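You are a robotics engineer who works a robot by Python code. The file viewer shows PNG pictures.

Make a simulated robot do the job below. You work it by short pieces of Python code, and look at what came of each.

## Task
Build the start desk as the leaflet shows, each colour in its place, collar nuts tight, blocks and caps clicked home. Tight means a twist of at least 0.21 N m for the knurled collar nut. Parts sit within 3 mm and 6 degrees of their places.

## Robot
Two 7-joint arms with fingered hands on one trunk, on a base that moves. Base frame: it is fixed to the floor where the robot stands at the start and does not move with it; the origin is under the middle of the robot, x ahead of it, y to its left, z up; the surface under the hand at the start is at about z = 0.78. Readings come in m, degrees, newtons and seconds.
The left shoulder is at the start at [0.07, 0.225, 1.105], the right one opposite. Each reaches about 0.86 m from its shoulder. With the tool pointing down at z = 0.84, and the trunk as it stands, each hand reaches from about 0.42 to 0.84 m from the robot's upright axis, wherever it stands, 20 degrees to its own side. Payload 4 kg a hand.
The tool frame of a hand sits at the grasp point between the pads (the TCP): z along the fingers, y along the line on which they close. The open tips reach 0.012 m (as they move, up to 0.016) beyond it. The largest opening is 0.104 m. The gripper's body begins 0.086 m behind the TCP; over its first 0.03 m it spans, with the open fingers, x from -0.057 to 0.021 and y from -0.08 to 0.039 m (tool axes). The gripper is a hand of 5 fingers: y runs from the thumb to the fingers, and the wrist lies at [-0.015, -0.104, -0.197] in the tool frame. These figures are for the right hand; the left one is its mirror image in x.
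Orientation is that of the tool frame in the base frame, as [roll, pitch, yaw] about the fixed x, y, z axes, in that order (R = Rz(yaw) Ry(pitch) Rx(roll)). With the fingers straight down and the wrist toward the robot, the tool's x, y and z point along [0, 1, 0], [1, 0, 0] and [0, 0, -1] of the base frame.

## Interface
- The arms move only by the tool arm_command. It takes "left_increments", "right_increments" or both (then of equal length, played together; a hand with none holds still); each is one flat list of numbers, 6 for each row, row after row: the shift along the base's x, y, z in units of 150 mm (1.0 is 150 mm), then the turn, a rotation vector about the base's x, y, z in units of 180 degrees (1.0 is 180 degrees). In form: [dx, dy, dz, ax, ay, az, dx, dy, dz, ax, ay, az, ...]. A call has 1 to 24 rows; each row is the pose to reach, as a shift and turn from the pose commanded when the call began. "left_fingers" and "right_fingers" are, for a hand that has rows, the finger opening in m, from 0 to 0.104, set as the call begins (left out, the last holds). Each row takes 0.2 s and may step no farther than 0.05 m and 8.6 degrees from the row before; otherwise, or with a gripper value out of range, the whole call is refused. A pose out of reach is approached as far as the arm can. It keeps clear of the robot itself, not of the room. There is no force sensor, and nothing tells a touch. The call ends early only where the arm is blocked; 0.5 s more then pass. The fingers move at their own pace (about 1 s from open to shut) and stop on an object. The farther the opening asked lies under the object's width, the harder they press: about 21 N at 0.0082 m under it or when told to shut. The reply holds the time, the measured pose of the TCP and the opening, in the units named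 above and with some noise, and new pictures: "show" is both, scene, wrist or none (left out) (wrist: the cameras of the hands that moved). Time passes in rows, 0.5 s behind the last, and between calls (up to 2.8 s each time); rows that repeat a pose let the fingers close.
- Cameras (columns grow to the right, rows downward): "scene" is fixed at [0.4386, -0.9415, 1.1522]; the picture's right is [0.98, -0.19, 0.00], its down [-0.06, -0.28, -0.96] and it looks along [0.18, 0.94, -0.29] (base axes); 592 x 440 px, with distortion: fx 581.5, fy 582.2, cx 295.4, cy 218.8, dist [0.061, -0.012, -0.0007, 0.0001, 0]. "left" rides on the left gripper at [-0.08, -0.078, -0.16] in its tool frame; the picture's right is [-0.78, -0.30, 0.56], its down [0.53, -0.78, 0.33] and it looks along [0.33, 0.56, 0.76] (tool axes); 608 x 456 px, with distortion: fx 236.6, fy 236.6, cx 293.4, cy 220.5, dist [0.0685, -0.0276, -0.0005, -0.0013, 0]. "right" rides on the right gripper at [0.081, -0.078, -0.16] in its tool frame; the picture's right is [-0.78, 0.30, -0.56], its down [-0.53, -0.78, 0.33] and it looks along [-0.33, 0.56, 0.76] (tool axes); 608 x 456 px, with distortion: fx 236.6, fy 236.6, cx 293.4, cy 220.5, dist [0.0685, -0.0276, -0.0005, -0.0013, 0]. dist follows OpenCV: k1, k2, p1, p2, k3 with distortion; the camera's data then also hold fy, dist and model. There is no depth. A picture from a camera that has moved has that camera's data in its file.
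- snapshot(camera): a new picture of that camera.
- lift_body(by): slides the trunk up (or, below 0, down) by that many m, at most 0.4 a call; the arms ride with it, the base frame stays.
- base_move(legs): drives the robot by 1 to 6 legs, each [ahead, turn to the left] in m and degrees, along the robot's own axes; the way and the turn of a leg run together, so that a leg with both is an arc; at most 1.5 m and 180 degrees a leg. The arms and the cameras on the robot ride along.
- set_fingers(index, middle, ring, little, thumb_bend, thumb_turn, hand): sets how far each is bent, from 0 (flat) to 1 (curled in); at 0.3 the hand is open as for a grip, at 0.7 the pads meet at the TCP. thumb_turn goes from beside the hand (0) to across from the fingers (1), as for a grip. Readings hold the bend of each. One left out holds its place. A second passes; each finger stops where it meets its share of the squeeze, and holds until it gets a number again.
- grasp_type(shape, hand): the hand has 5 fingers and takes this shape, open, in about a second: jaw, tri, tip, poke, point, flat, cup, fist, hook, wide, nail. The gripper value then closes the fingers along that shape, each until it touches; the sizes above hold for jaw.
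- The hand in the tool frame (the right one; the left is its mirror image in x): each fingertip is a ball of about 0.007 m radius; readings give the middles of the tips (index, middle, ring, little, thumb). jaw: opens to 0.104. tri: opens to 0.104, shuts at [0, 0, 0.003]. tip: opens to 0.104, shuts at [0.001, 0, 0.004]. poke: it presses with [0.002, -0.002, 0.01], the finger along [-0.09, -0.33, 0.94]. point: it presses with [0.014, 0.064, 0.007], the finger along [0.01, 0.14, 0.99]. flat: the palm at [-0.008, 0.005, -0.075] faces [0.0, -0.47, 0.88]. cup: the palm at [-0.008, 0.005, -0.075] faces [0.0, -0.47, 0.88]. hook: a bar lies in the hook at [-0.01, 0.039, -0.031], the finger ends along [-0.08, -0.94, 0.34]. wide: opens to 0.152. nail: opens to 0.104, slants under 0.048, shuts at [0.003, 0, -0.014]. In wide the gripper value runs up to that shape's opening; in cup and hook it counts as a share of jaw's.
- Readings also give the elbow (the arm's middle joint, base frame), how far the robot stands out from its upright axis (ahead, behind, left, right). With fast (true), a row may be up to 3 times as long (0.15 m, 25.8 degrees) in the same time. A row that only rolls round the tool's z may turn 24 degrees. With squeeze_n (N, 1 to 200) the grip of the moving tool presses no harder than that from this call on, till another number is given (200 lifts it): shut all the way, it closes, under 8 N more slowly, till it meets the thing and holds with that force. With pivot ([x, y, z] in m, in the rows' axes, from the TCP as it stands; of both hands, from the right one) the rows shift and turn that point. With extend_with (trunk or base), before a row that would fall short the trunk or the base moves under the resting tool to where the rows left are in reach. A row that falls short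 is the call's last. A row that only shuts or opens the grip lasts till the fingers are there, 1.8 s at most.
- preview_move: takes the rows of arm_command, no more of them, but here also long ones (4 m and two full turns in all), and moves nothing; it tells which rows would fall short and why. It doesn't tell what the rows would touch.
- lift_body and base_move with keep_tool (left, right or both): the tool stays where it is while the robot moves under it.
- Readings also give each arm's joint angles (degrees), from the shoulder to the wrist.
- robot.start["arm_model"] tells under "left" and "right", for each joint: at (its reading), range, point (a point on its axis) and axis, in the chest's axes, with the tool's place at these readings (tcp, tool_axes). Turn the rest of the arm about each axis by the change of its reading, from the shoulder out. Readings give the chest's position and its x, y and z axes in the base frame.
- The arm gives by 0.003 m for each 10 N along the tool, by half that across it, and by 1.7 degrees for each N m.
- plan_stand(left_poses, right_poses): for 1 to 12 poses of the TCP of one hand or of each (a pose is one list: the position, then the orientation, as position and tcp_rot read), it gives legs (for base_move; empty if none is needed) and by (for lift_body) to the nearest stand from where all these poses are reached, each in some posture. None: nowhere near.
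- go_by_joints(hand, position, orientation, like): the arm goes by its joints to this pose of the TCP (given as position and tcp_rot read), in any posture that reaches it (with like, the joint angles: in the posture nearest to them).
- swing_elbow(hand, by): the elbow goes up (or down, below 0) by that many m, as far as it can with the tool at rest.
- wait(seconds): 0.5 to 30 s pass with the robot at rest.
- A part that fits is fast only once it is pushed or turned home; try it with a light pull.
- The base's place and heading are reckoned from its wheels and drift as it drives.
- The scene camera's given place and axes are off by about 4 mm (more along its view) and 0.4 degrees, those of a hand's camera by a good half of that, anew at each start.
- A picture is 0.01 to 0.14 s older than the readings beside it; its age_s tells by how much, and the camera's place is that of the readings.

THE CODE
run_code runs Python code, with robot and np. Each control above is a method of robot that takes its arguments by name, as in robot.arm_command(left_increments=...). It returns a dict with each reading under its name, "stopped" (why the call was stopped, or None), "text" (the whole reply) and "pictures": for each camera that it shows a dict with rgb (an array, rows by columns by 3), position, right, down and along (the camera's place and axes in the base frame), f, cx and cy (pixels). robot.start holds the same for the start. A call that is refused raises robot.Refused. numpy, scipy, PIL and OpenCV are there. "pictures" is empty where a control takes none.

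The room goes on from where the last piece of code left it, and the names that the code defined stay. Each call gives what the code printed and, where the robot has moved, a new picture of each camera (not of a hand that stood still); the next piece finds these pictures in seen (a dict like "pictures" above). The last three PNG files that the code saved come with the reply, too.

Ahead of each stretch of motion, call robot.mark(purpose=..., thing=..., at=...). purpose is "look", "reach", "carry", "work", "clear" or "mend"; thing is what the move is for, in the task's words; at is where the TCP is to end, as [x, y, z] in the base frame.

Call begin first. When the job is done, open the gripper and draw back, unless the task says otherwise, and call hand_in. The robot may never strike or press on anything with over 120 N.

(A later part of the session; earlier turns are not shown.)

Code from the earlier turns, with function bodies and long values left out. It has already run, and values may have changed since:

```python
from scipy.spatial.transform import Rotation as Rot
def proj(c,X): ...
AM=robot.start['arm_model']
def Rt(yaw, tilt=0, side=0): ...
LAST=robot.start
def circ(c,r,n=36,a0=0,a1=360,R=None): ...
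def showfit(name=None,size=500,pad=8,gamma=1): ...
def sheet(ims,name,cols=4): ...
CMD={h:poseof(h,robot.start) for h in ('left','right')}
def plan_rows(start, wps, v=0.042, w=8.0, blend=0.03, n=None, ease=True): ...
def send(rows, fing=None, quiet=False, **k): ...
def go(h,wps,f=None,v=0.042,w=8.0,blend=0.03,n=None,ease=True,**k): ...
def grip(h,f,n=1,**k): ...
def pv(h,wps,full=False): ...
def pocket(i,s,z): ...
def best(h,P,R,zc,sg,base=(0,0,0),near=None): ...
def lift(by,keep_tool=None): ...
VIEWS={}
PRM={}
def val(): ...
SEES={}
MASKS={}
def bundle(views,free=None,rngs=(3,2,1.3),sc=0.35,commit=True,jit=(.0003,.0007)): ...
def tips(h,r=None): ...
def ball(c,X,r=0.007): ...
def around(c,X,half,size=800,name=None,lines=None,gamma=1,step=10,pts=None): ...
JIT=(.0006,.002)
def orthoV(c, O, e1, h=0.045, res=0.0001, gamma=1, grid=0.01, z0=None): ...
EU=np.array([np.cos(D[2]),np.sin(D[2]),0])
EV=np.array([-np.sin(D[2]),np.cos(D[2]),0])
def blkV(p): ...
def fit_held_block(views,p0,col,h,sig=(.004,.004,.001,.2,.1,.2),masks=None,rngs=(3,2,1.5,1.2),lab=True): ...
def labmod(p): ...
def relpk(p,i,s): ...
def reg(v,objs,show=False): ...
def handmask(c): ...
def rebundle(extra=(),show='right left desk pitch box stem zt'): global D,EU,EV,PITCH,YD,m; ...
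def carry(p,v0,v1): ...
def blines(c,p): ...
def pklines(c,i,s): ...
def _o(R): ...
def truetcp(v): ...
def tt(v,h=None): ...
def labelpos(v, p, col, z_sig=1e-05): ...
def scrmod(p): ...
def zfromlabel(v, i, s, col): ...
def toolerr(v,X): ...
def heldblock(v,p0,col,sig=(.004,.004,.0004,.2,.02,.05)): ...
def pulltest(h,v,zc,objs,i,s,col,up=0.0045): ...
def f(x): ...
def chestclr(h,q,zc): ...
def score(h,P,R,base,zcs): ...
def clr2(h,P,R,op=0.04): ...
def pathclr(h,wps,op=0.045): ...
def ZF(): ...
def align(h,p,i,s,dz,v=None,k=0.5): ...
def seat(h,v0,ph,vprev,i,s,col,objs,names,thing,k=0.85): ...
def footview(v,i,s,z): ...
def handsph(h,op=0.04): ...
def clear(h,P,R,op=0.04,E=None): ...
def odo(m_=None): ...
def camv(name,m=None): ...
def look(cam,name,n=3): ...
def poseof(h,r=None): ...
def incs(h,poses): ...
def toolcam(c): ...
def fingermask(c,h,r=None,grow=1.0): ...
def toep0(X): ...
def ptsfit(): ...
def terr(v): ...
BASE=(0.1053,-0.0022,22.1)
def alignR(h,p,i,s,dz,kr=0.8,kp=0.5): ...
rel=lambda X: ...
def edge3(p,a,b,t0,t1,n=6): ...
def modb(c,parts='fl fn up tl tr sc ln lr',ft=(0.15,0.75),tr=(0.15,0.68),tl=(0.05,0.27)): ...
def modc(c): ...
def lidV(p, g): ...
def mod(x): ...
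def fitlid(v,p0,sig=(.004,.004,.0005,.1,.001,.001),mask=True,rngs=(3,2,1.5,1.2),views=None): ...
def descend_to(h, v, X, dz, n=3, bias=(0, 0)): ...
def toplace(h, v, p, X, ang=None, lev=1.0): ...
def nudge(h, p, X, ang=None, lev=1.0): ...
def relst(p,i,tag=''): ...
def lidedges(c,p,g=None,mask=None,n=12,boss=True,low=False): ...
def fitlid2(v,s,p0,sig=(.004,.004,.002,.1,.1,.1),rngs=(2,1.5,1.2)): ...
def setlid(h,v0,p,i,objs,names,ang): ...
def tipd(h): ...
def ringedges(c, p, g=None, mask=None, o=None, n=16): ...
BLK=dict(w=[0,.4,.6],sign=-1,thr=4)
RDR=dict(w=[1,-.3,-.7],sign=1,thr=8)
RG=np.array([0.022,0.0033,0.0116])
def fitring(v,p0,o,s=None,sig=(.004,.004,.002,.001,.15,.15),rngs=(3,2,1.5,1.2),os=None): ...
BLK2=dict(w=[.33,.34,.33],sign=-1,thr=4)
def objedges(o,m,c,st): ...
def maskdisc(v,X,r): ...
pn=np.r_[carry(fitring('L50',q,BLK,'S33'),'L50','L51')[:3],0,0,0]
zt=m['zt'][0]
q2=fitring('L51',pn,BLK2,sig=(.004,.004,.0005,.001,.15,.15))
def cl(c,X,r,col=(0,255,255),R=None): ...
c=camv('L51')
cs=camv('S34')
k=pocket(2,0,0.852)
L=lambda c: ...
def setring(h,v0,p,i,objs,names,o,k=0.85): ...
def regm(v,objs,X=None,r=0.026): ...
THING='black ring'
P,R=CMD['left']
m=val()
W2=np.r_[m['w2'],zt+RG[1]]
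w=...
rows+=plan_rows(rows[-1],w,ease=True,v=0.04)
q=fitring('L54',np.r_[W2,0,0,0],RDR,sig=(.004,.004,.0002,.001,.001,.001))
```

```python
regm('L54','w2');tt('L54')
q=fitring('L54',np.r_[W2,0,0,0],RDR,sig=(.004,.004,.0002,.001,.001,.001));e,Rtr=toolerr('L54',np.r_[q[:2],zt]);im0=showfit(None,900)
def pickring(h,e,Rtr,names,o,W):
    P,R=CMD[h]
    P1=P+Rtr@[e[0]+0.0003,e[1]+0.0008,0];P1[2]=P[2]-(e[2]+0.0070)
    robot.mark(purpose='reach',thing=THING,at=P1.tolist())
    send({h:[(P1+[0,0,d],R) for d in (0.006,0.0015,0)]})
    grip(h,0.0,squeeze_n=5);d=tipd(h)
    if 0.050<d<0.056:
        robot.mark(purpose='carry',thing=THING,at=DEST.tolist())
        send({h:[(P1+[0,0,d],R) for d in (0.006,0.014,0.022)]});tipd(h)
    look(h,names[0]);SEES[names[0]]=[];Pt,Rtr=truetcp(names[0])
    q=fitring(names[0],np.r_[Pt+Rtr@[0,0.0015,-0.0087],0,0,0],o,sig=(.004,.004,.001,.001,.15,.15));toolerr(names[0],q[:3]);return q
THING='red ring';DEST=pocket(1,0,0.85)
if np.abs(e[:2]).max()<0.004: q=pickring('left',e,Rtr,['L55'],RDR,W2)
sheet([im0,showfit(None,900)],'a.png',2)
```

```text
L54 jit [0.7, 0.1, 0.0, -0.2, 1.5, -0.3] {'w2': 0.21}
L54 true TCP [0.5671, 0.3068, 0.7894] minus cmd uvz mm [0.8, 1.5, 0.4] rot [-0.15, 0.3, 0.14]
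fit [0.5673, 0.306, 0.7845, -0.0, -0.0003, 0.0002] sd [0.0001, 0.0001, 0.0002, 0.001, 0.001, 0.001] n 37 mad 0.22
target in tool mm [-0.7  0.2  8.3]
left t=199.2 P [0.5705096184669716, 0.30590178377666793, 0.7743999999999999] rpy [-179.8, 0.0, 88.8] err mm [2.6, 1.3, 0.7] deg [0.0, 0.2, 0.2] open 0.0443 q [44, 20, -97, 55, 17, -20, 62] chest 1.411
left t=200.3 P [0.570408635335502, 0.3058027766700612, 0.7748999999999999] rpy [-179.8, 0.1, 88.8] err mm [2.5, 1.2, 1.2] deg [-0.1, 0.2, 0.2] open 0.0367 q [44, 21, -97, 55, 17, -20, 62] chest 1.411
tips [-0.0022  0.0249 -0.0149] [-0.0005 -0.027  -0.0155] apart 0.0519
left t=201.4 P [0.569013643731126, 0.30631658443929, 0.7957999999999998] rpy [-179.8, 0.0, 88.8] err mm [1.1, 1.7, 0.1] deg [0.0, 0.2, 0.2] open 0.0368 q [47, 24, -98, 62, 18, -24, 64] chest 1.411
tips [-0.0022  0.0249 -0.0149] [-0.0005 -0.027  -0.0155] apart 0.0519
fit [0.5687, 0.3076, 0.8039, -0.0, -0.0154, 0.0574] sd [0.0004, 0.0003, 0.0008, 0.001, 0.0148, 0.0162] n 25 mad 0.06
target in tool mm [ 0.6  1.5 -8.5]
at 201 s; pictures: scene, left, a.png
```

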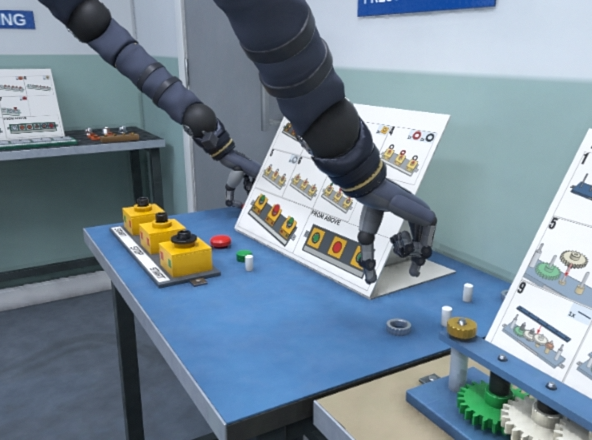

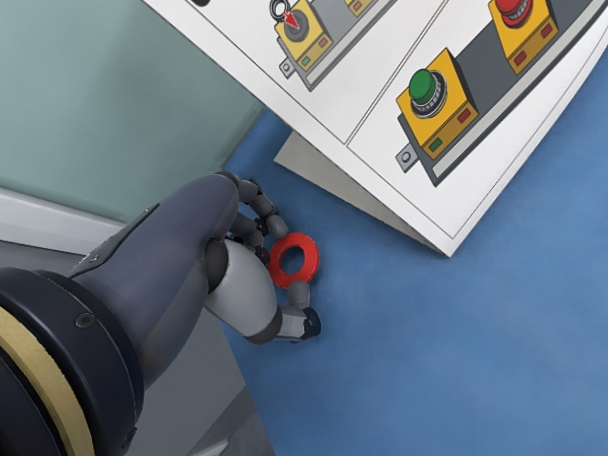

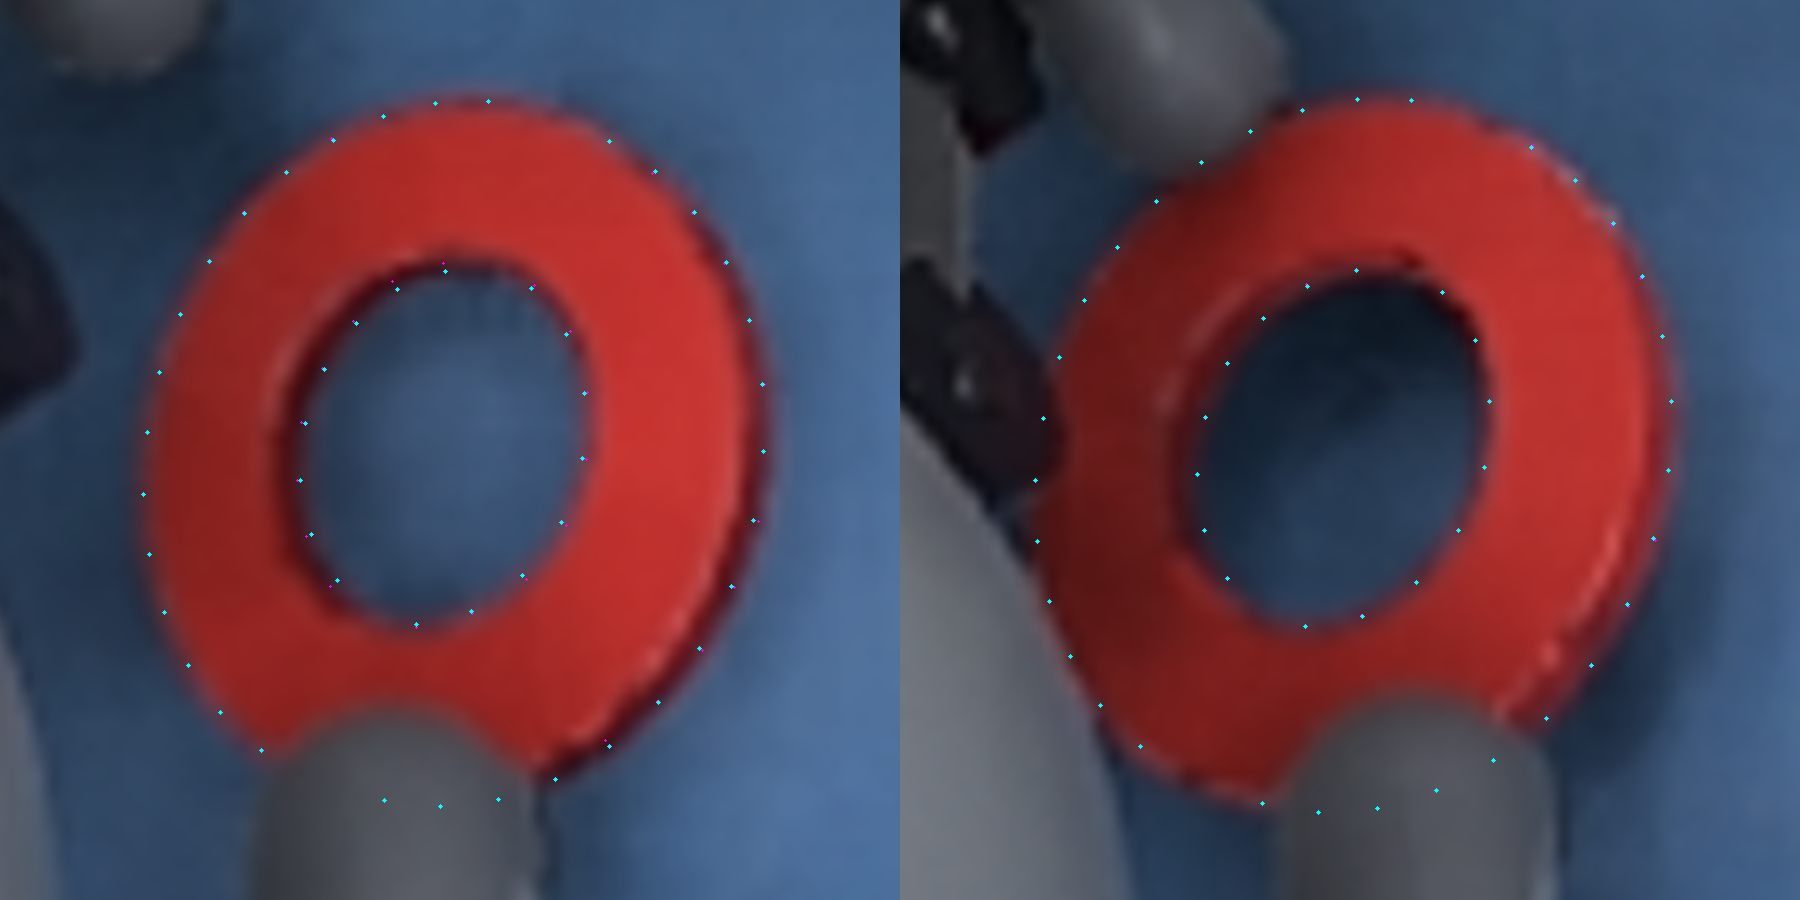

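```python
P,R=CMD['left'];Pt,Rtr=truetcp('L55');off=Rtr.T@(q[:3]-Pt);Rh=Rt(72,0,-0)
Ph=pocket(1,0,0.8605)-Rh@off-0.001*EU-0.0014*EV
w=[(P+[-0.03,0,0.045],R),(np.array([0.46,0.25,0.872]),Rt(80)),(Ph+[0.008,0.012,0.013],Rh),(Ph,Rh)]
pathclr('left',w,0.075);r=pv('left',w)
robot.mark(purpose='carry',thing='red ring',at=Ph.tolist())
go('left',w,v=0.034);tipd('left')
look('left','L56');regm('L56','T1 T2 W c1 c2 p1',pocket(1,0,0.86));tt('L56')
pn=np.r_[carry(q,'L55','L56')[:3],0,0,0];relst(pn[:3],1,'pred')
RDY=dict(w=[.2,-1,0],sign=1,thr=5)
MASKS['L56']=handmask(VIEWS['L56'])
q2=fitring('L56',pn,RDY,sig=(.004,.004,.0005,.001,.15,.15));relst(q2,1,'fit');toolerr('L56',q2[:3]);im=showfit(None,900)
look('scene','S36',6);cs=camv('S36');k=pocket(1,0,0.852)
L=lambda c:[cl(c,k,0.0078,(255,0,255)),cl(c,k,0.0105,(255,0,255)),cl(c,q2[:3],RG[0]),cl(c,q2[:3],RG[2])]
sheet([im,around(cs,q2[:3],22,size=900,lines=L(cs),gamma=0.7)],'a.png',2)
```

```text
min clearance {'leaf': (0.033, 2), 'belt': (0.56, 2), 'wall': (0.163, 2)}
left 5 every row is in reach
left t=203.9 P [0.38206027495863726, 0.11965459606292596, 0.8510999999999999] rpy [-179.7, 0.2, 72.7] err mm [1.2, -0.8, -0.9] deg [-0.1, 0.3, 0.1] open 0.0368 q [34, 30, -102, 106, -7, -53, 69] chest 1.409
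tips [-0.0022  0.0249 -0.0149] [-0.002  -0.0265 -0.0142] apart 0.0514
L56 jit [0.0, 0.4, -0.4, -1.1, 1.3, 1.8] {'T1': 0.1, 'T2': 0.1, 'W': 0.1, 'c1': 0.17, 'c2': 0.09, 'p1': 0.15}
L56 true TCP [0.3803, 0.1201, 0.8514] minus cmd uvz mm [-0.6, -0.1, -0.6] rot [0.06, 0.32, 0.08]
pred u -1.6 v -1.5 z 0.8599 
fit [0.3819, 0.12, 0.86, 0.0, -0.0272, 0.1459] sd [0.0003, 0.0002, 0.0005, 0.001, 0.0141, 0.0239] n 19 mad 0.06
fit u -1.8 v -1.7 z 0.8600 yaw -18.7 pitch -1.6 roll 8.4
target in tool mm [ 0.4  1.5 -8.5]
at 204 s; pictures: scene, left, a.png
```

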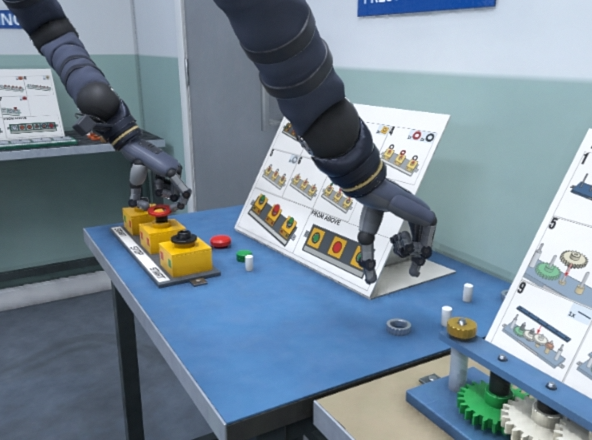

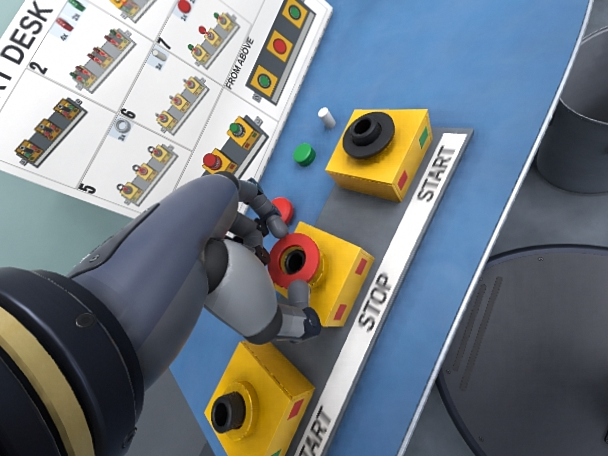

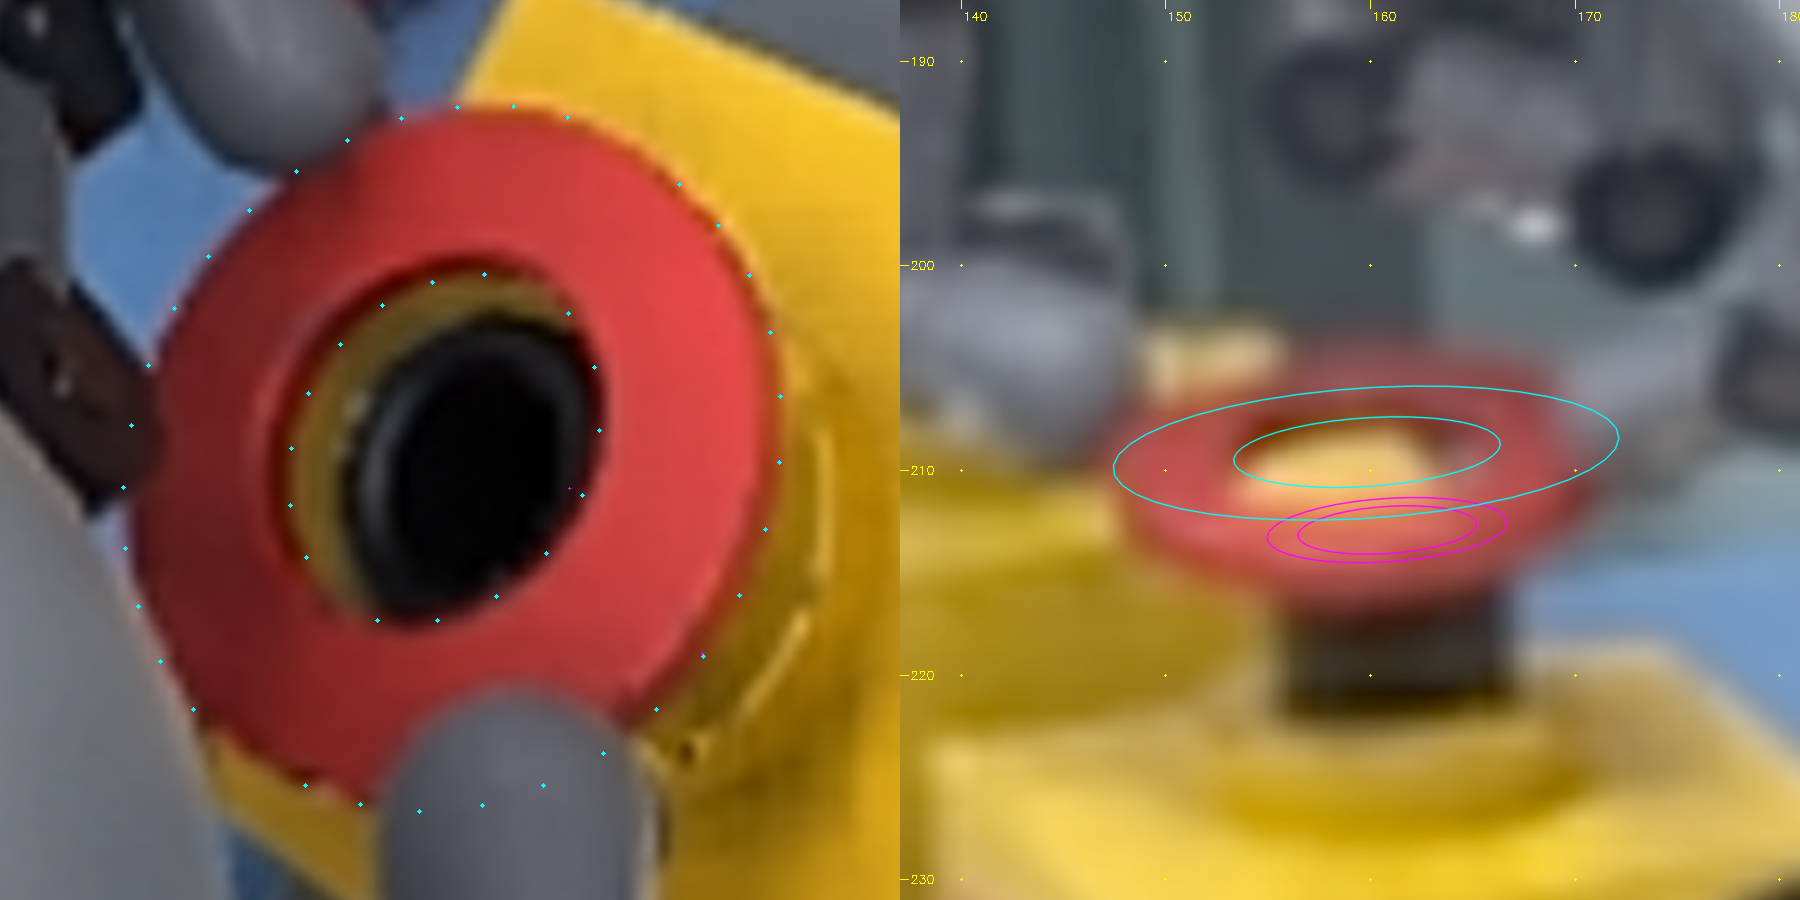

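```python
def setring(h,v0,p,i,objs,names,o,k=0.85,droll=0):
    Pt,_=truetcp(v0);dep=Pt[2]-p[2];P,R=CMD[h];ez=Pt[2]-P[2]
    if droll:
        Rd=Rot.from_rotvec(R[:,1]*droll).as_matrix();P=p[:3]+Rd@(P-p[:3]);R=Rd@R
    xy=P[:2]+k*(pocket(i,0,0)-p[:3])[:2];zf=0.8398+dep
    robot.mark(purpose='carry',thing=THING,at=[xy[0],xy[1],zf])
    send({h:[(np.r_[xy,z+dep-0.5*ez],R) for z in (0.8590,0.8545,0.8500)]})
    look(h,names[0]);regm(names[0],objs,pocket(i,0,0.851),0.026);tt(names[0]);MASKS[names[0]]=handmask(VIEWS[names[0]])
    pn=carry(p,v0,names[0]);pn[3:]=[0,0,0];relst(pn[:3],i,'pred');q=fitring(names[0],pn,o,sig=(.004,.004,.001,.001,.15,.15),rngs=(2,1.5,1.2));relst(q,i,'fit')
    if q[2]<0.8525 and abs(q[4])<0.15 and abs(q[5])<0.22 and terr(names[0])[2]<0.0018:
        xy=xy+0.5*(pocket(i,0,0)-pn[:3])[:2]
        send({h:[(np.r_[xy,zf+d],R) for d in (0.004,0)]})
        look(h,names[1]);regm(names[1],objs,pocket(i,0,0.84),0.026);tt(names[1]);relst(carry(p,v0,names[1])[:3],i,'pred');v=names[1]
    else: v=names[0]
    look('scene',names[2])
    sheet([around(camv(v),pocket(i,0,0.84),50,size=900,gamma=0.7),around(camv(names[2]),pocket(i,0,0.84),25,size=900)],'a.png',2)
setring('left','L56',q2,1,'T0 T1 T2 W c1 c2 p1',['L57','L58','S37'],RDY,k=0.75,droll=-0.05)
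```

```text
left t=204.8 P [0.3837908203676552, 0.12273764854177328, 0.8424999999999999] rpy [179.9, 2.6, 72.7] err mm [2.2, 1.1, 0.7] deg [0.2, -0.2, 0.1] open 0.0368 q [33, 31, -101, 104, -7, -48, 70] chest 1.409
L57 jit [-0.5, -0.2, -0.2, 0.0, -0.1, 2.1] {'T0': 0.11, 'T1': 0.16, 'T2': 0.09, 'W': 0.11, 'c1': 0.19, 'c2': 0.12, 'p1': 0.21}
L57 true TCP [0.3814, 0.1227, 0.8429] minus cmd uvz mm [0.2, 1.0, 1.1] rot [0.27, -0.17, 0.07]
pred u 0.3 v 0.7 z 0.8514 
fit [0.3821, 0.1229, 0.8511, 0.0, -0.1261, -0.0875] sd [0.0005, 0.0002, 0.0009, 0.001, 0.0215, 0.0193] n 22 mad 0.23
fit u -0.6 v 1.0 z 0.8511 yaw -18.7 pitch -7.2 roll -5.0
left t=205.6 P [0.3831948017031522, 0.12314355709251347, 0.8323999999999999] rpy [179.8, 2.6, 72.8] err mm [1.6, 1.9, 1.1] deg [0.2, -0.3, 0.2] open 0.0368 q [32, 31, -101, 102, -8, -47, 70] chest 1.409
L58 jit [0.4, -0.6, -0.6, 0.1, 2.3, 1.4] {'T0': 0.12, 'T1': 0.14, 'T2': 0.08, 'W': 0.13, 'c1': 0.2, 'c2': 0.16, 'p1': 0.3}
L58 true TCP [0.3815, 0.1227, 0.8322] minus cmd uvz mm [0.3, 1.4, 0.9] rot [0.23, -0.12, 0.12]
pred u 0.3 v 0.7 z 0.8407
at 206 s; pictures: scene, left, a.png
```

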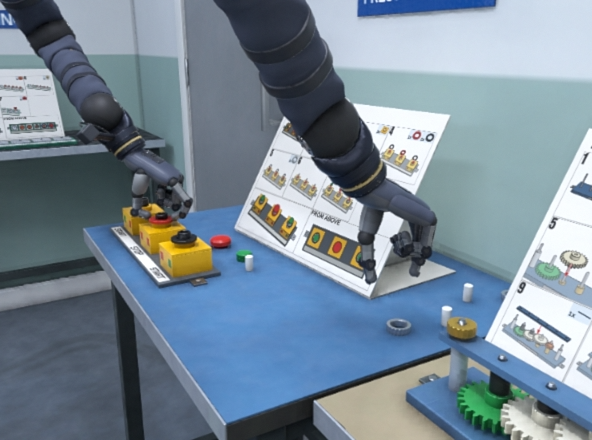

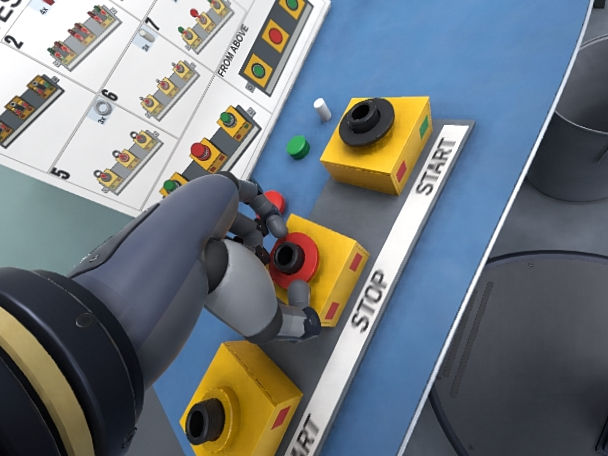

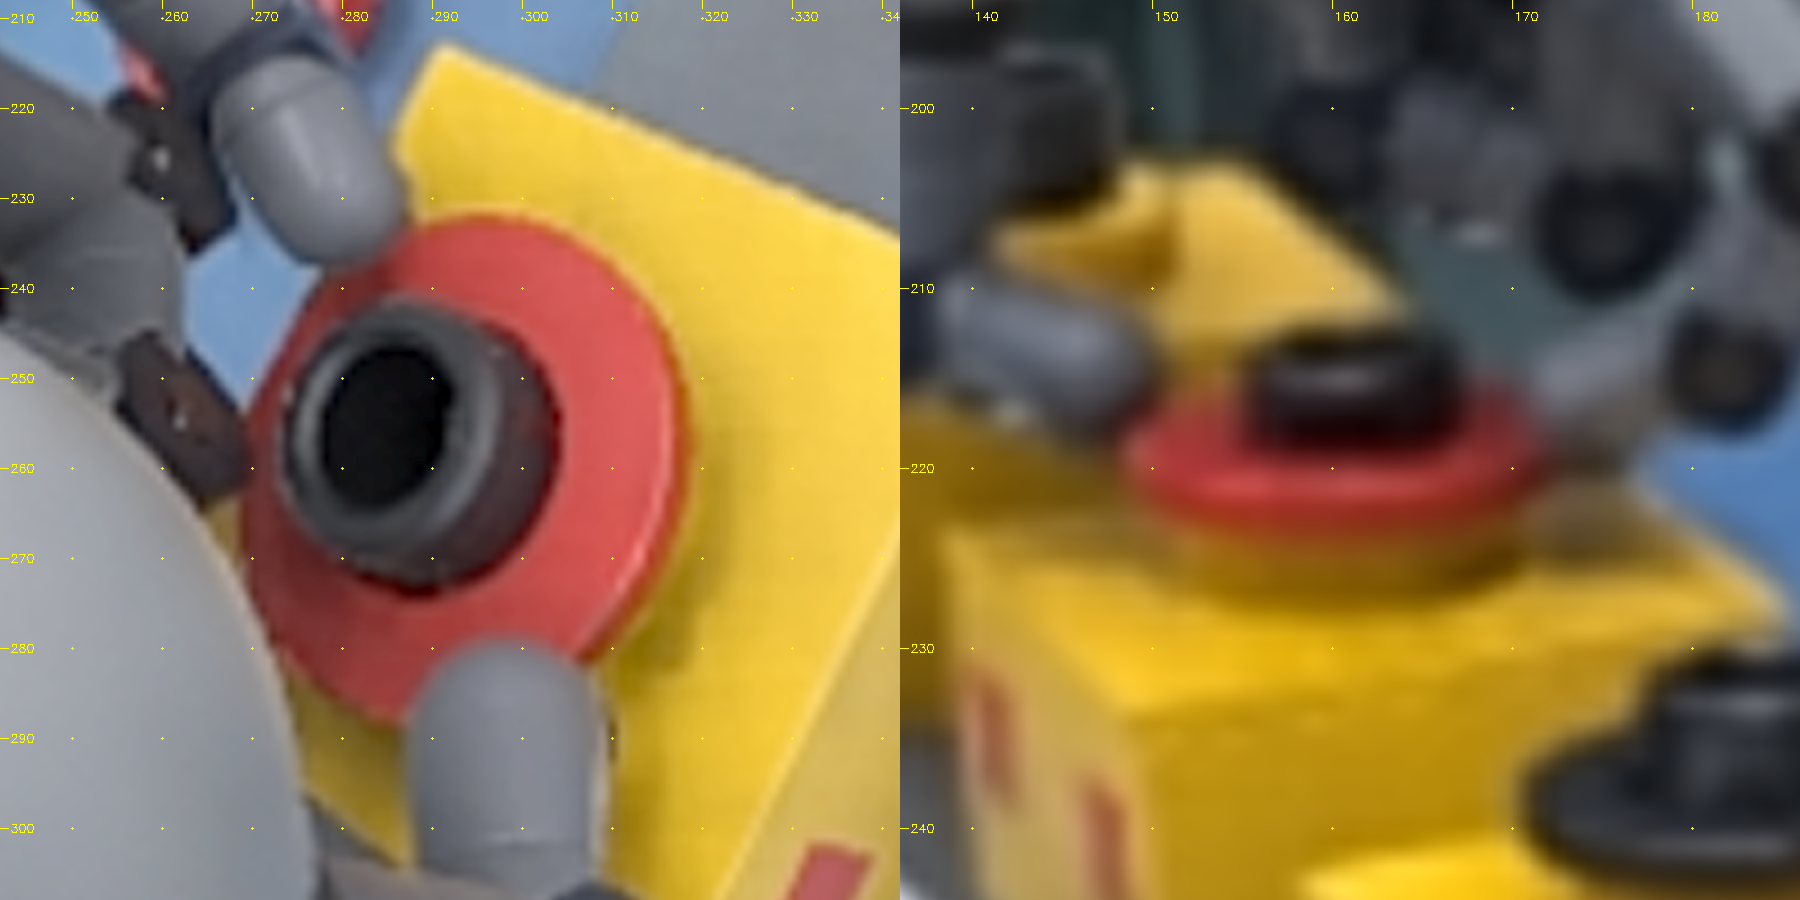

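```python
P,R=CMD['left'];m=val();W3=np.r_[m['w3'],zt+RG[1]]
w=[(P+[0,0.002,0.04],R),(np.array([0.45,0.25,0.875]),Rt(80)),(np.array([0.56,0.355,0.85]),Rt(90)),(np.r_[W3[:2]+[-0.006,0.0],0.815],Rt(92)),(np.r_[W3[:2]-[0.0005,0.0008],0.789],Rt(92))]
pathclr('left',w,0.08);r=pv('left',w+[(np.r_[W3[:2],0.772],Rt(92))])
print(BASE)
for zc in (1.41,1.37,1.34,1.30,1.25,1.2):
    out=[]
    for h,X,y in (('left',np.r_[m['w3'],0.773],92),('left',np.r_[m['n3'],0.773],90),('right',np.r_[m['n1'],0.773],100),('right',np.r_[m['n2'],0.773],110)):
        b=best(h,X,Rt(y),zc,-1,BASE);out.append(None if b is None else np.round(b[0],1) if isinstance(b,tuple) else b)
    print(zc,out)
```

```text
min clearance {'leaf': (0.045, 2), 'belt': (0.557, 2), 'wall': (0.081, 2)}
left 6 every row is in reach
(0.1053, -0.0022, 22.1)
1.41 [array([ 39.5,   4.7, -45.1,  19.9,  54.1, -18.2, -22.4]), None, array([  6.3,  45.1, -35.6,  61. ,  26.4, -17.2,  37.5]), None]
1.37 [array([ 38.6,  15.8, -59.4,  42.9,  40.9, -25.9,   8.5]), None, array([  6.7,  53.6, -41.8,  71.9,  21.5, -21.5,  51.7]), None]
1.34 [array([ 36.8,  18.9, -54.8,  52.8,  35.8, -32.8,  11.4]), None, array([  4.4,  57.3, -38.8,  78.8,  23.4, -25.3,  51.5]), None]
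1.3 [array([ 38.8,  23.9, -58. ,  62.9,  35.4, -38.6,  18. ]), array([ 49.6,   6.1, -54.7,  30.4,  47.7, -31.9,  -3.8]), array([  7.9,  65.5, -45.3,  86.9,  23.1, -27.8,  60.2]), None]
1.25 [array([ 38.5,  26.6, -53.2,  72.7,  34.5, -47.4,  18.4]), array([ 51.1,  13.6, -60.1,  46.7,  45. , -40. ,   8.5]), array([ 15. ,  74.3, -53.5,  95.4,  25.6, -30.3,  66. ]), array([ 44.4,  33.6, -25. ,  32.3,  56.3, -40.1, -22.4])]
1.2 [array([ 42.8,  30.6, -55.7,  80.3,  37.3, -53.2,  22.5]), array([ 54.7,  18.5, -63.7,  56.9,  46.1, -46.1,  14.9]), array([  6.8,  79. , -40.3, 102.6,  33. , -34.8,  60.3]), array([ 43.5,  40.5, -31. ,  45.8,  56.5, -45.7, -10.9])]
at 206 s; pictures: scene
```

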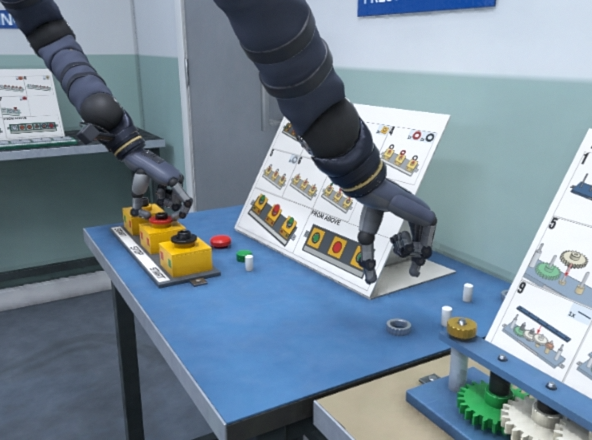

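```python
print(AM['left']['range'],AM['right']['range'])
import time;t0=time.time()
for zc in (1.41,1.35,1.30):
    for h,i in (('left',0),('left',1),('left',2),('right',1),('right',2)):
        ok=[]
        for y in (range(-60,160,15) if h=='left' else range(45,270,15)):
            b=best(h,pocket(i,0,0.845),Rt(y),zc,-1,BASE)
            if b is not None: ok.append((y,int(b[0][3]),int(b[0][5])))
        print(zc,h,i,[o[0] for o in ok],'q4',ok[0][1] if ok else '',ok[len(ok)//2][1] if ok else '',ok[-1][1] if ok else '')
print(time.time()-t0)
```

```text
[[-66.0, 170.0], [-23.0, 147.0], [-147.0, 147.0], [2.0, 144.0], [-164.0, 164.0], [-115.0, 115.0], [-172.0, 172.0]] [[-66.0, 170.0], [-23.0, 147.0], [-147.0, 147.0], [2.0, 144.0], [-164.0, 164.0], [-115.0, 115.0], [-172.0, 172.0]]
1.41 left 0 [-60, -45, -30, -15, 0, 15, 30, 45, 60, 75, 90, 105, 120, 135, 150] q4 80 103 104
1.41 left 1 [-60, -45, -30, -15, 0, 15, 30, 45, 60, 75, 90, 105, 120, 135, 150] q4 70 101 91
1.41 left 2 [-60, -45, -30, -15, 0, 15, 30, 45, 60, 75, 90, 105, 120, 135, 150] q4 48 89 67
1.41 right 1 [45, 60, 75, 90, 105, 120, 135, 150, 165, 180, 195, 210, 225, 240, 255] q4 77 102 77
1.41 right 2 [45, 60, 75, 90, 105, 120, 135, 150, 165, 180, 195, 210, 225, 240, 255] q4 97 109 87
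1.35 left 0 [-60, -45, -30, -15, 0, 15, 30, 45, 60, 75, 90, 105, 120, 135, 150] q4 92 115 116
1.35 left 1 [-60, -45, -30, -15, 0, 15, 30, 45, 60, 75, 90, 105, 120, 135, 150] q4 82 112 102
1.35 left 2 [-60, -45, -30, -15, 0, 15, 30, 45, 60, 75, 90, 105, 120, 135, 150] q4 63 101 80
1.35 right 1 [45, 60, 75, 90, 105, 120, 135, 150, 165, 180, 195, 210, 225, 240, 255] q4 89 113 88
1.35 right 2 [45, 60, 75, 90, 105, 120, 135, 150, 165, 180, 195, 210, 225, 240, 255] q4 108 121 98
1.3 left 0 [-60, -45, -30, -15, 0, 15, 30, 45, 60, 75, 90, 105, 120, 135, 150] q4 100 124 125
1.3 left 1 [-60, -45, -30, -15, 0, 15, 30, 45, 60, 75, 90, 105, 120, 135, 150] q4 90 121 110
1.3 left 2 [-60, -45, -30, -15, 0, 15, 30, 45, 60, 75, 90, 105, 120, 135, 150] q4 72 109 88
1.3 right 1 [45, 60, 75, 90, 105, 120, 135, 150, 165, 180, 195, 210, 225, 240, 255] q4 97 122 96
1.3 right 2 [45, 60, 75, 90, 105, 120, 135, 150, 165, 180, 195, 210, 225, 240, 255] q4 116 131 106
6.4131927490234375
at 206 s; pictures: none, as the robot has not moved
```

```python
for zc in (1.41,1.30,1.25):
    for h,i in (('left',0),('left',1),('right',1),('right',2)):
        ok=[]
        for y in (range(-30,135,20) if h=='left' else range(70,250,20)):
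            b=best(h,pocket(i,0,0.845),Rt(y),zc,-1,BASE)
            ok.append('%d:%s'%(y,'-' if b is None else '%d(%d,%d,%d)'%(chestclr(h,b[0],zc)*1000,b[0][4],b[0][5],b[0][6])))
        print(zc,h,i,' '.join(ok))
print([ (k,v) for k,v in LAST.items() if 'allow' in k or 'stands' in k or 'trunk' in k])
```

```text
1.41 left 0 -30:201(85,-70,-103) -10:196(80,-63,-90) 10:195(76,-50,-73) 30:179(64,-38,-49) 50:160(38,-30,-13) 70:140(5,-33,31) 90:115(-11,-46,56) 110:94(-21,-60,74) 130:77(-28,-72,82)
1.41 left 1 -30:160(78,-70,-92) -10:148(70,-62,-76) 10:141(62,-50,-55) 30:124(43,-45,-32) 50:108(20,-41,2) 70:87(-2,-47,28) 90:75(-19,-56,49) 110:66(-30,-67,66) 130:59(-38,-78,81)
1.41 right 1 70:54(-42,-92,99) 90:59(-42,-80,82) 110:60(-34,-70,69) 130:71(-21,-62,59) 150:86(-7,-51,39) 170:98(13,-44,6) 190:115(37,-44,-22) 210:131(57,-48,-47) 230:139(67,-60,-71)
1.41 right 2 70:65(-38,-85,93) 90:67(-34,-74,81) 110:77(-26,-64,74) 130:95(-17,-50,57) 150:116(0,-38,33) 170:138(25,-32,0) 190:156(53,-39,-40) 210:176(70,-46,-63) 230:183(76,-60,-83)
1.3 left 0 -30:203(90,-75,-90) -10:185(87,-63,-75) 10:147(76,-58,-58) 30:109(62,-48,-35) 50:80(39,-43,-2) 70:72(13,-48,33) 90:70(-2,-61,55) 110:48(-14,-75,59) 130:8(-28,-84,61)
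1.3 left 1 -30:175(83,-74,-77) -10:146(77,-62,-58) 10:111(62,-58,-38) 30:85(43,-56,-16) 50:70(22,-56,13) 70:48(3,-65,35) 90:16(-12,-76,46) 110:3(-27,-85,55) 130:-1(-42,-90,63)
1.3 right 1 70:2(-53,-101,80) 90:0(-44,-94,68) 110:2(-33,-86,55) 130:14(-17,-79,47) 150:37(-1,-70,37) 170:65(16,-61,16) 190:81(37,-56,-6) 210:104(57,-57,-30) 230:138(73,-61,-52)
1.3 right 2 70:-7(-46,-94,72) 90:-6(-33,-89,66) 110:21(-21,-79,60) 130:44(-8,-67,51) 150:61(5,-54,37) 170:63(27,-45,10) 190:82(51,-43,-19) 210:116(69,-53,-48) 230:154(79,-65,-68)
1.25 left 0 -30:174(95,-75,-85) -10:177(87,-70,-70) 10:137(79,-60,-52) 30:96(64,-51,-28) 50:62(41,-47,3) 70:53(19,-55,29) 90:62(2,-69,51) 110:44(-11,-84,55) 130:-5(-27,-93,56)
1.25 left 1 -30:168(89,-73,-71) -10:136(78,-68,-53) 10:98(65,-59,-30) 30:68(46,-60,-7) 50:50(25,-65,14) 70:45(7,-75,34) 90:8(-9,-86,44) 110:-21(-29,-91,45) 130:-32(-46,-95,53)
1.25 right 1 70:-20(-59,-104,71) 90:-26(-48,-99,59) 110:-23(-35,-93,47) 130:-2(-17,-88,40) 150:36(2,-79,39) 170:48(20,-69,20) 190:63(39,-63,-1) 210:91(59,-61,-24) 230:127(76,-64,-46)
1.25 right 2 70:-37(-50,-99,63) 90:-45(-38,-91,52) 110:6(-20,-87,52) 130:39(-4,-76,50) 150:39(10,-62,38) 170:40(31,-52,12) 190:65(53,-49,-14) 210:104(72,-57,-42) 230:145(85,-62,-61)
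[("left joints allow a turn about the tool's z of", [70.0, -120.0]), ('trunk travel left (down, up)', [-0.904, 0.036]), ('stands out', [0.499, 0.27, 0.444, 0.589])]
at 206 s; pictures: none, as the robot has not moved
```

```python
P,R=CMD['left'];THING='black ring'
w=[(P+[0,0.002,0.04],R),(np.array([0.46,0.25,0.895]),Rt(80)),(np.array([0.56,0.355,0.906]),Rt(90)),(np.r_[W3[:2]-[0.0005,0.0008],0.906],Rt(92))]
pathclr('left',w+[(np.r_[W3[:2],0.773],Rt(92))],0.08)
robot.mark(purpose='reach',thing='black ring',at=[W3[0],W3[1],0.774])
rows=[(P,R),(P+[0,0,0.008],R)];rows+=plan_rows(rows[-1],w,ease=True,v=0.04)
send({'left':rows},{'left':0.044})
lift(-0.115,keep_tool='right')
look('left','L59');regm('L59','w3');tt('L59')
q=fitring('L59',np.r_[W3,0,0,0],BLK,sig=(.004,.004,.0002,.001,.001,.001));e,Rtr=toolerr('L59',np.r_[q[:2],zt]);showfit('a.png',900);
```

```text
min clearance {'leaf': (0.047, 2), 'belt': (0.557, 2), 'wall': (0.08, 2)}
left t=209.3 P [0.6272609444768575, 0.3715442776058913, 0.9084999999999999] rpy [-179.9, 0.1, 92.5] err mm [1.7, 0.4, 2.5] deg [-0.1, 0.1, -0.1] open 0.0435 q [62, 30, -101, 68, 43, -29, 49] chest 1.408
left t=211.7 P [0.6271658894199761, 0.37204524121351296, 0.7924999999999999] rpy [-179.9, 0.1, 92.5] err mm [1.6, 0.9, 1.5] deg [-0.1, 0.1, -0.1] open 0.0435 q [63, 30, -102, 68, 43, -28, 50] chest 1.296
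right t=211.7 P [0.6936894451532203, -0.2635430426091248, 0.8644999999999999] rpy [-179.9, 0.0, 100.7] err mm [1.5, 2.6, -0.5] deg [-0.0, 0.1, 0.1] open 0.0474 q [41, 83, -82, 104, 26, -31, 74] chest 1.296
L59 jit [0.7, -0.3, 0.0, 0.6, 1.6, -0.3] {'w3': 0.14}
L59 true TCP [0.6258, 0.3726, 0.7917] minus cmd uvz mm [0.7, 1.3, 0.7] rot [-0.1, 0.1, -0.02]
fit [0.626, 0.3721, 0.7843, -0.0, -0.0, 0.0] sd [0.0001, 0.0001, 0.0002, 0.001, 0.001, 0.001] n 38 mad 0.06
target in tool mm [-0.5  0.2 10.7]
at 212 s; pictures: scene, left, a.png
```

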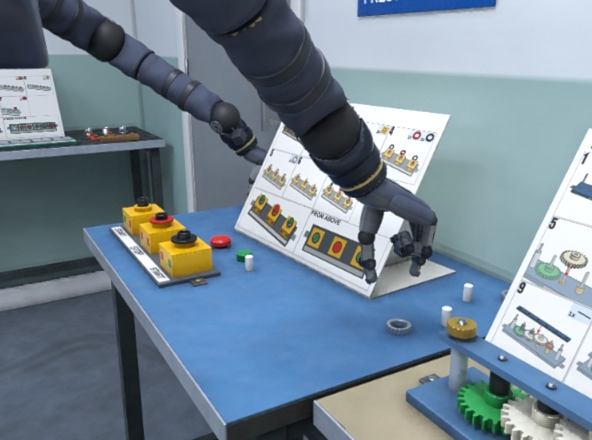

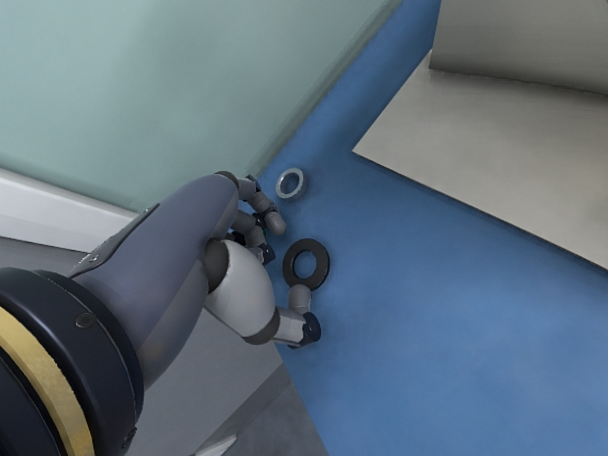

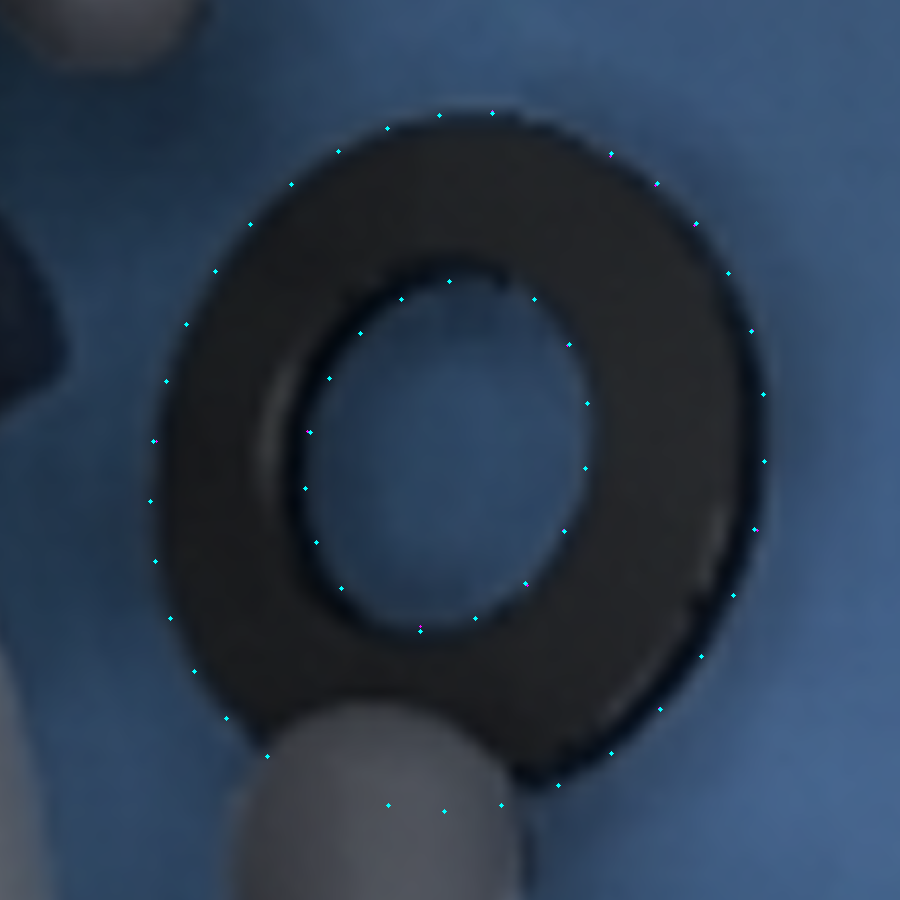

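```python
DEST=pocket(0,0,0.85)
q=pickring('left',e+[0.0004,0,0],Rtr,['L60'],BLK,W3);im0=showfit(None,900)
Pt,Rtr=truetcp('L60');off=Rtr.T@(q[:3]-Pt);T=np.array(LAST['left_fingertips'])
if 0.050<T[0,1]-T[4,1]<0.056 and abs(off[2]+0.0087)<0.002 and abs(q[5])<0.1:
    P,R=CMD['left'];Rh=Rt(62)
    Ph=pocket(0,0,0.8605)-Rh@off-0.001*EU-0.0008*EV
    w=[(P+[-0.03,-0.005,0.04],R),(np.array([0.46,0.31,0.868]),Rt(75)),(Ph+[0.014,0.008,0.011],Rh),(Ph,Rh)]
    pathclr('left',w,0.075);r=pv('left',w)
    if 'short' not in r['text']:
        robot.mark(purpose='carry',thing='black ring',at=Ph.tolist())
        go('left',w,v=0.036);tipd('left')
        look('left','L61');regm('L61','T0 T1 T2 W c1 c2 p1',pocket(0,0,0.86));tt('L61');MASKS['L61']=handmask(VIEWS['L61'])
        pn=np.r_[carry(q,'L60','L61')[:3],0,0,0];relst(pn[:3],0,'pred')
        q2=fitring('L61',pn,BLK2,sig=(.004,.004,.0005,.001,.15,.15));relst(q2,0,'fit');toolerr('L61',q2[:3])
sheet([im0,showfit(None,900)],'a.png',2)
```

```text
left t=212.8 P [0.6259738520909699, 0.37285705831499333, 0.7728999999999999] rpy [-179.8, 0.1, 92.5] err mm [-0.6, 1.5, -0.4] deg [-0.1, 0.2, -0.1] open 0.0435 q [61, 28, -102, 64, 43, -26, 49] chest 1.296
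left t=213.9 P [0.6272737886384647, 0.37284421415338614, 0.7758999999999999] rpy [-179.9, 0.1, 92.5] err mm [0.7, 1.4, 2.6] deg [-0.1, 0.1, -0.1] open 0.037 q [61, 28, -102, 64, 43, -26, 49] chest 1.296
tips [-0.0022  0.0245 -0.0142] [-0.0008 -0.026  -0.0151] apart 0.0505
left t=214.9 P [0.6269747912937818, 0.3729471733097181, 0.7972999999999999] rpy [-179.9, 0.1, 92.7] err mm [0.4, 1.6, 2.0] deg [-0.1, 0.1, 0.1] open 0.0362 q [63, 30, -101, 69, 43, -29, 49] chest 1.296
tips [-0.0022  0.0245 -0.0142] [-0.0019 -0.027  -0.0135] apart 0.0515
fit [0.6267, 0.3715, 0.8071, -0.0, 0.0095, 0.0931] sd [0.0003, 0.0003, 0.0007, 0.001, 0.0135, 0.0132] n 28 mad 0.06
target in tool mm [-2.   0.8 -8.9]
min clearance {'leaf': (0.057, 21), 'belt': (0.65, 21), 'wall': (0.086, 2)}
left 5 every row is in reach
left t=217.5 P [0.341260784041846, 0.24136364067724647, 0.8519999999999999] rpy [179.9, -0.2, 62.8] err mm [-1.1, -0.2, 0.4] deg [0.1, -0.2, 0.2] open 0.0361 q [51, 61, -106, 130, 9, -40, 52] chest 1.296
tips [-0.0022  0.0245 -0.0142] [-0.0019 -0.027  -0.0135] apart 0.0515
L61 jit [-0.3, 0.4, 0.1, -1.0, 0.6, 0.7] {'T0': 0.1, 'T1': 0.11, 'T2': 0.1, 'W': 0.1, 'c1': 0.21, 'c2': 0.23, 'p1': 0.16}
L61 true TCP [0.3405, 0.2433, 0.8533] minus cmd uvz mm [-1.3, 2.2, 1.7] rot [0.27, -0.2, 0.23]
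pred u -2.3 v 1.4 z 0.8622 
fit [0.3402, 0.241, 0.8619, -0.0, -0.0589, 0.1325] sd [0.0003, 0.0001, 0.0004, 0.001, 0.0121, 0.0167] n 23 mad 0.08
fit u -2.4 v 1.2 z 0.8619 yaw -18.7 pitch -3.4 roll 7.6
target in tool mm [-2.1  0.8 -8.7]
at 217 s; pictures: scene, left, a.png
```

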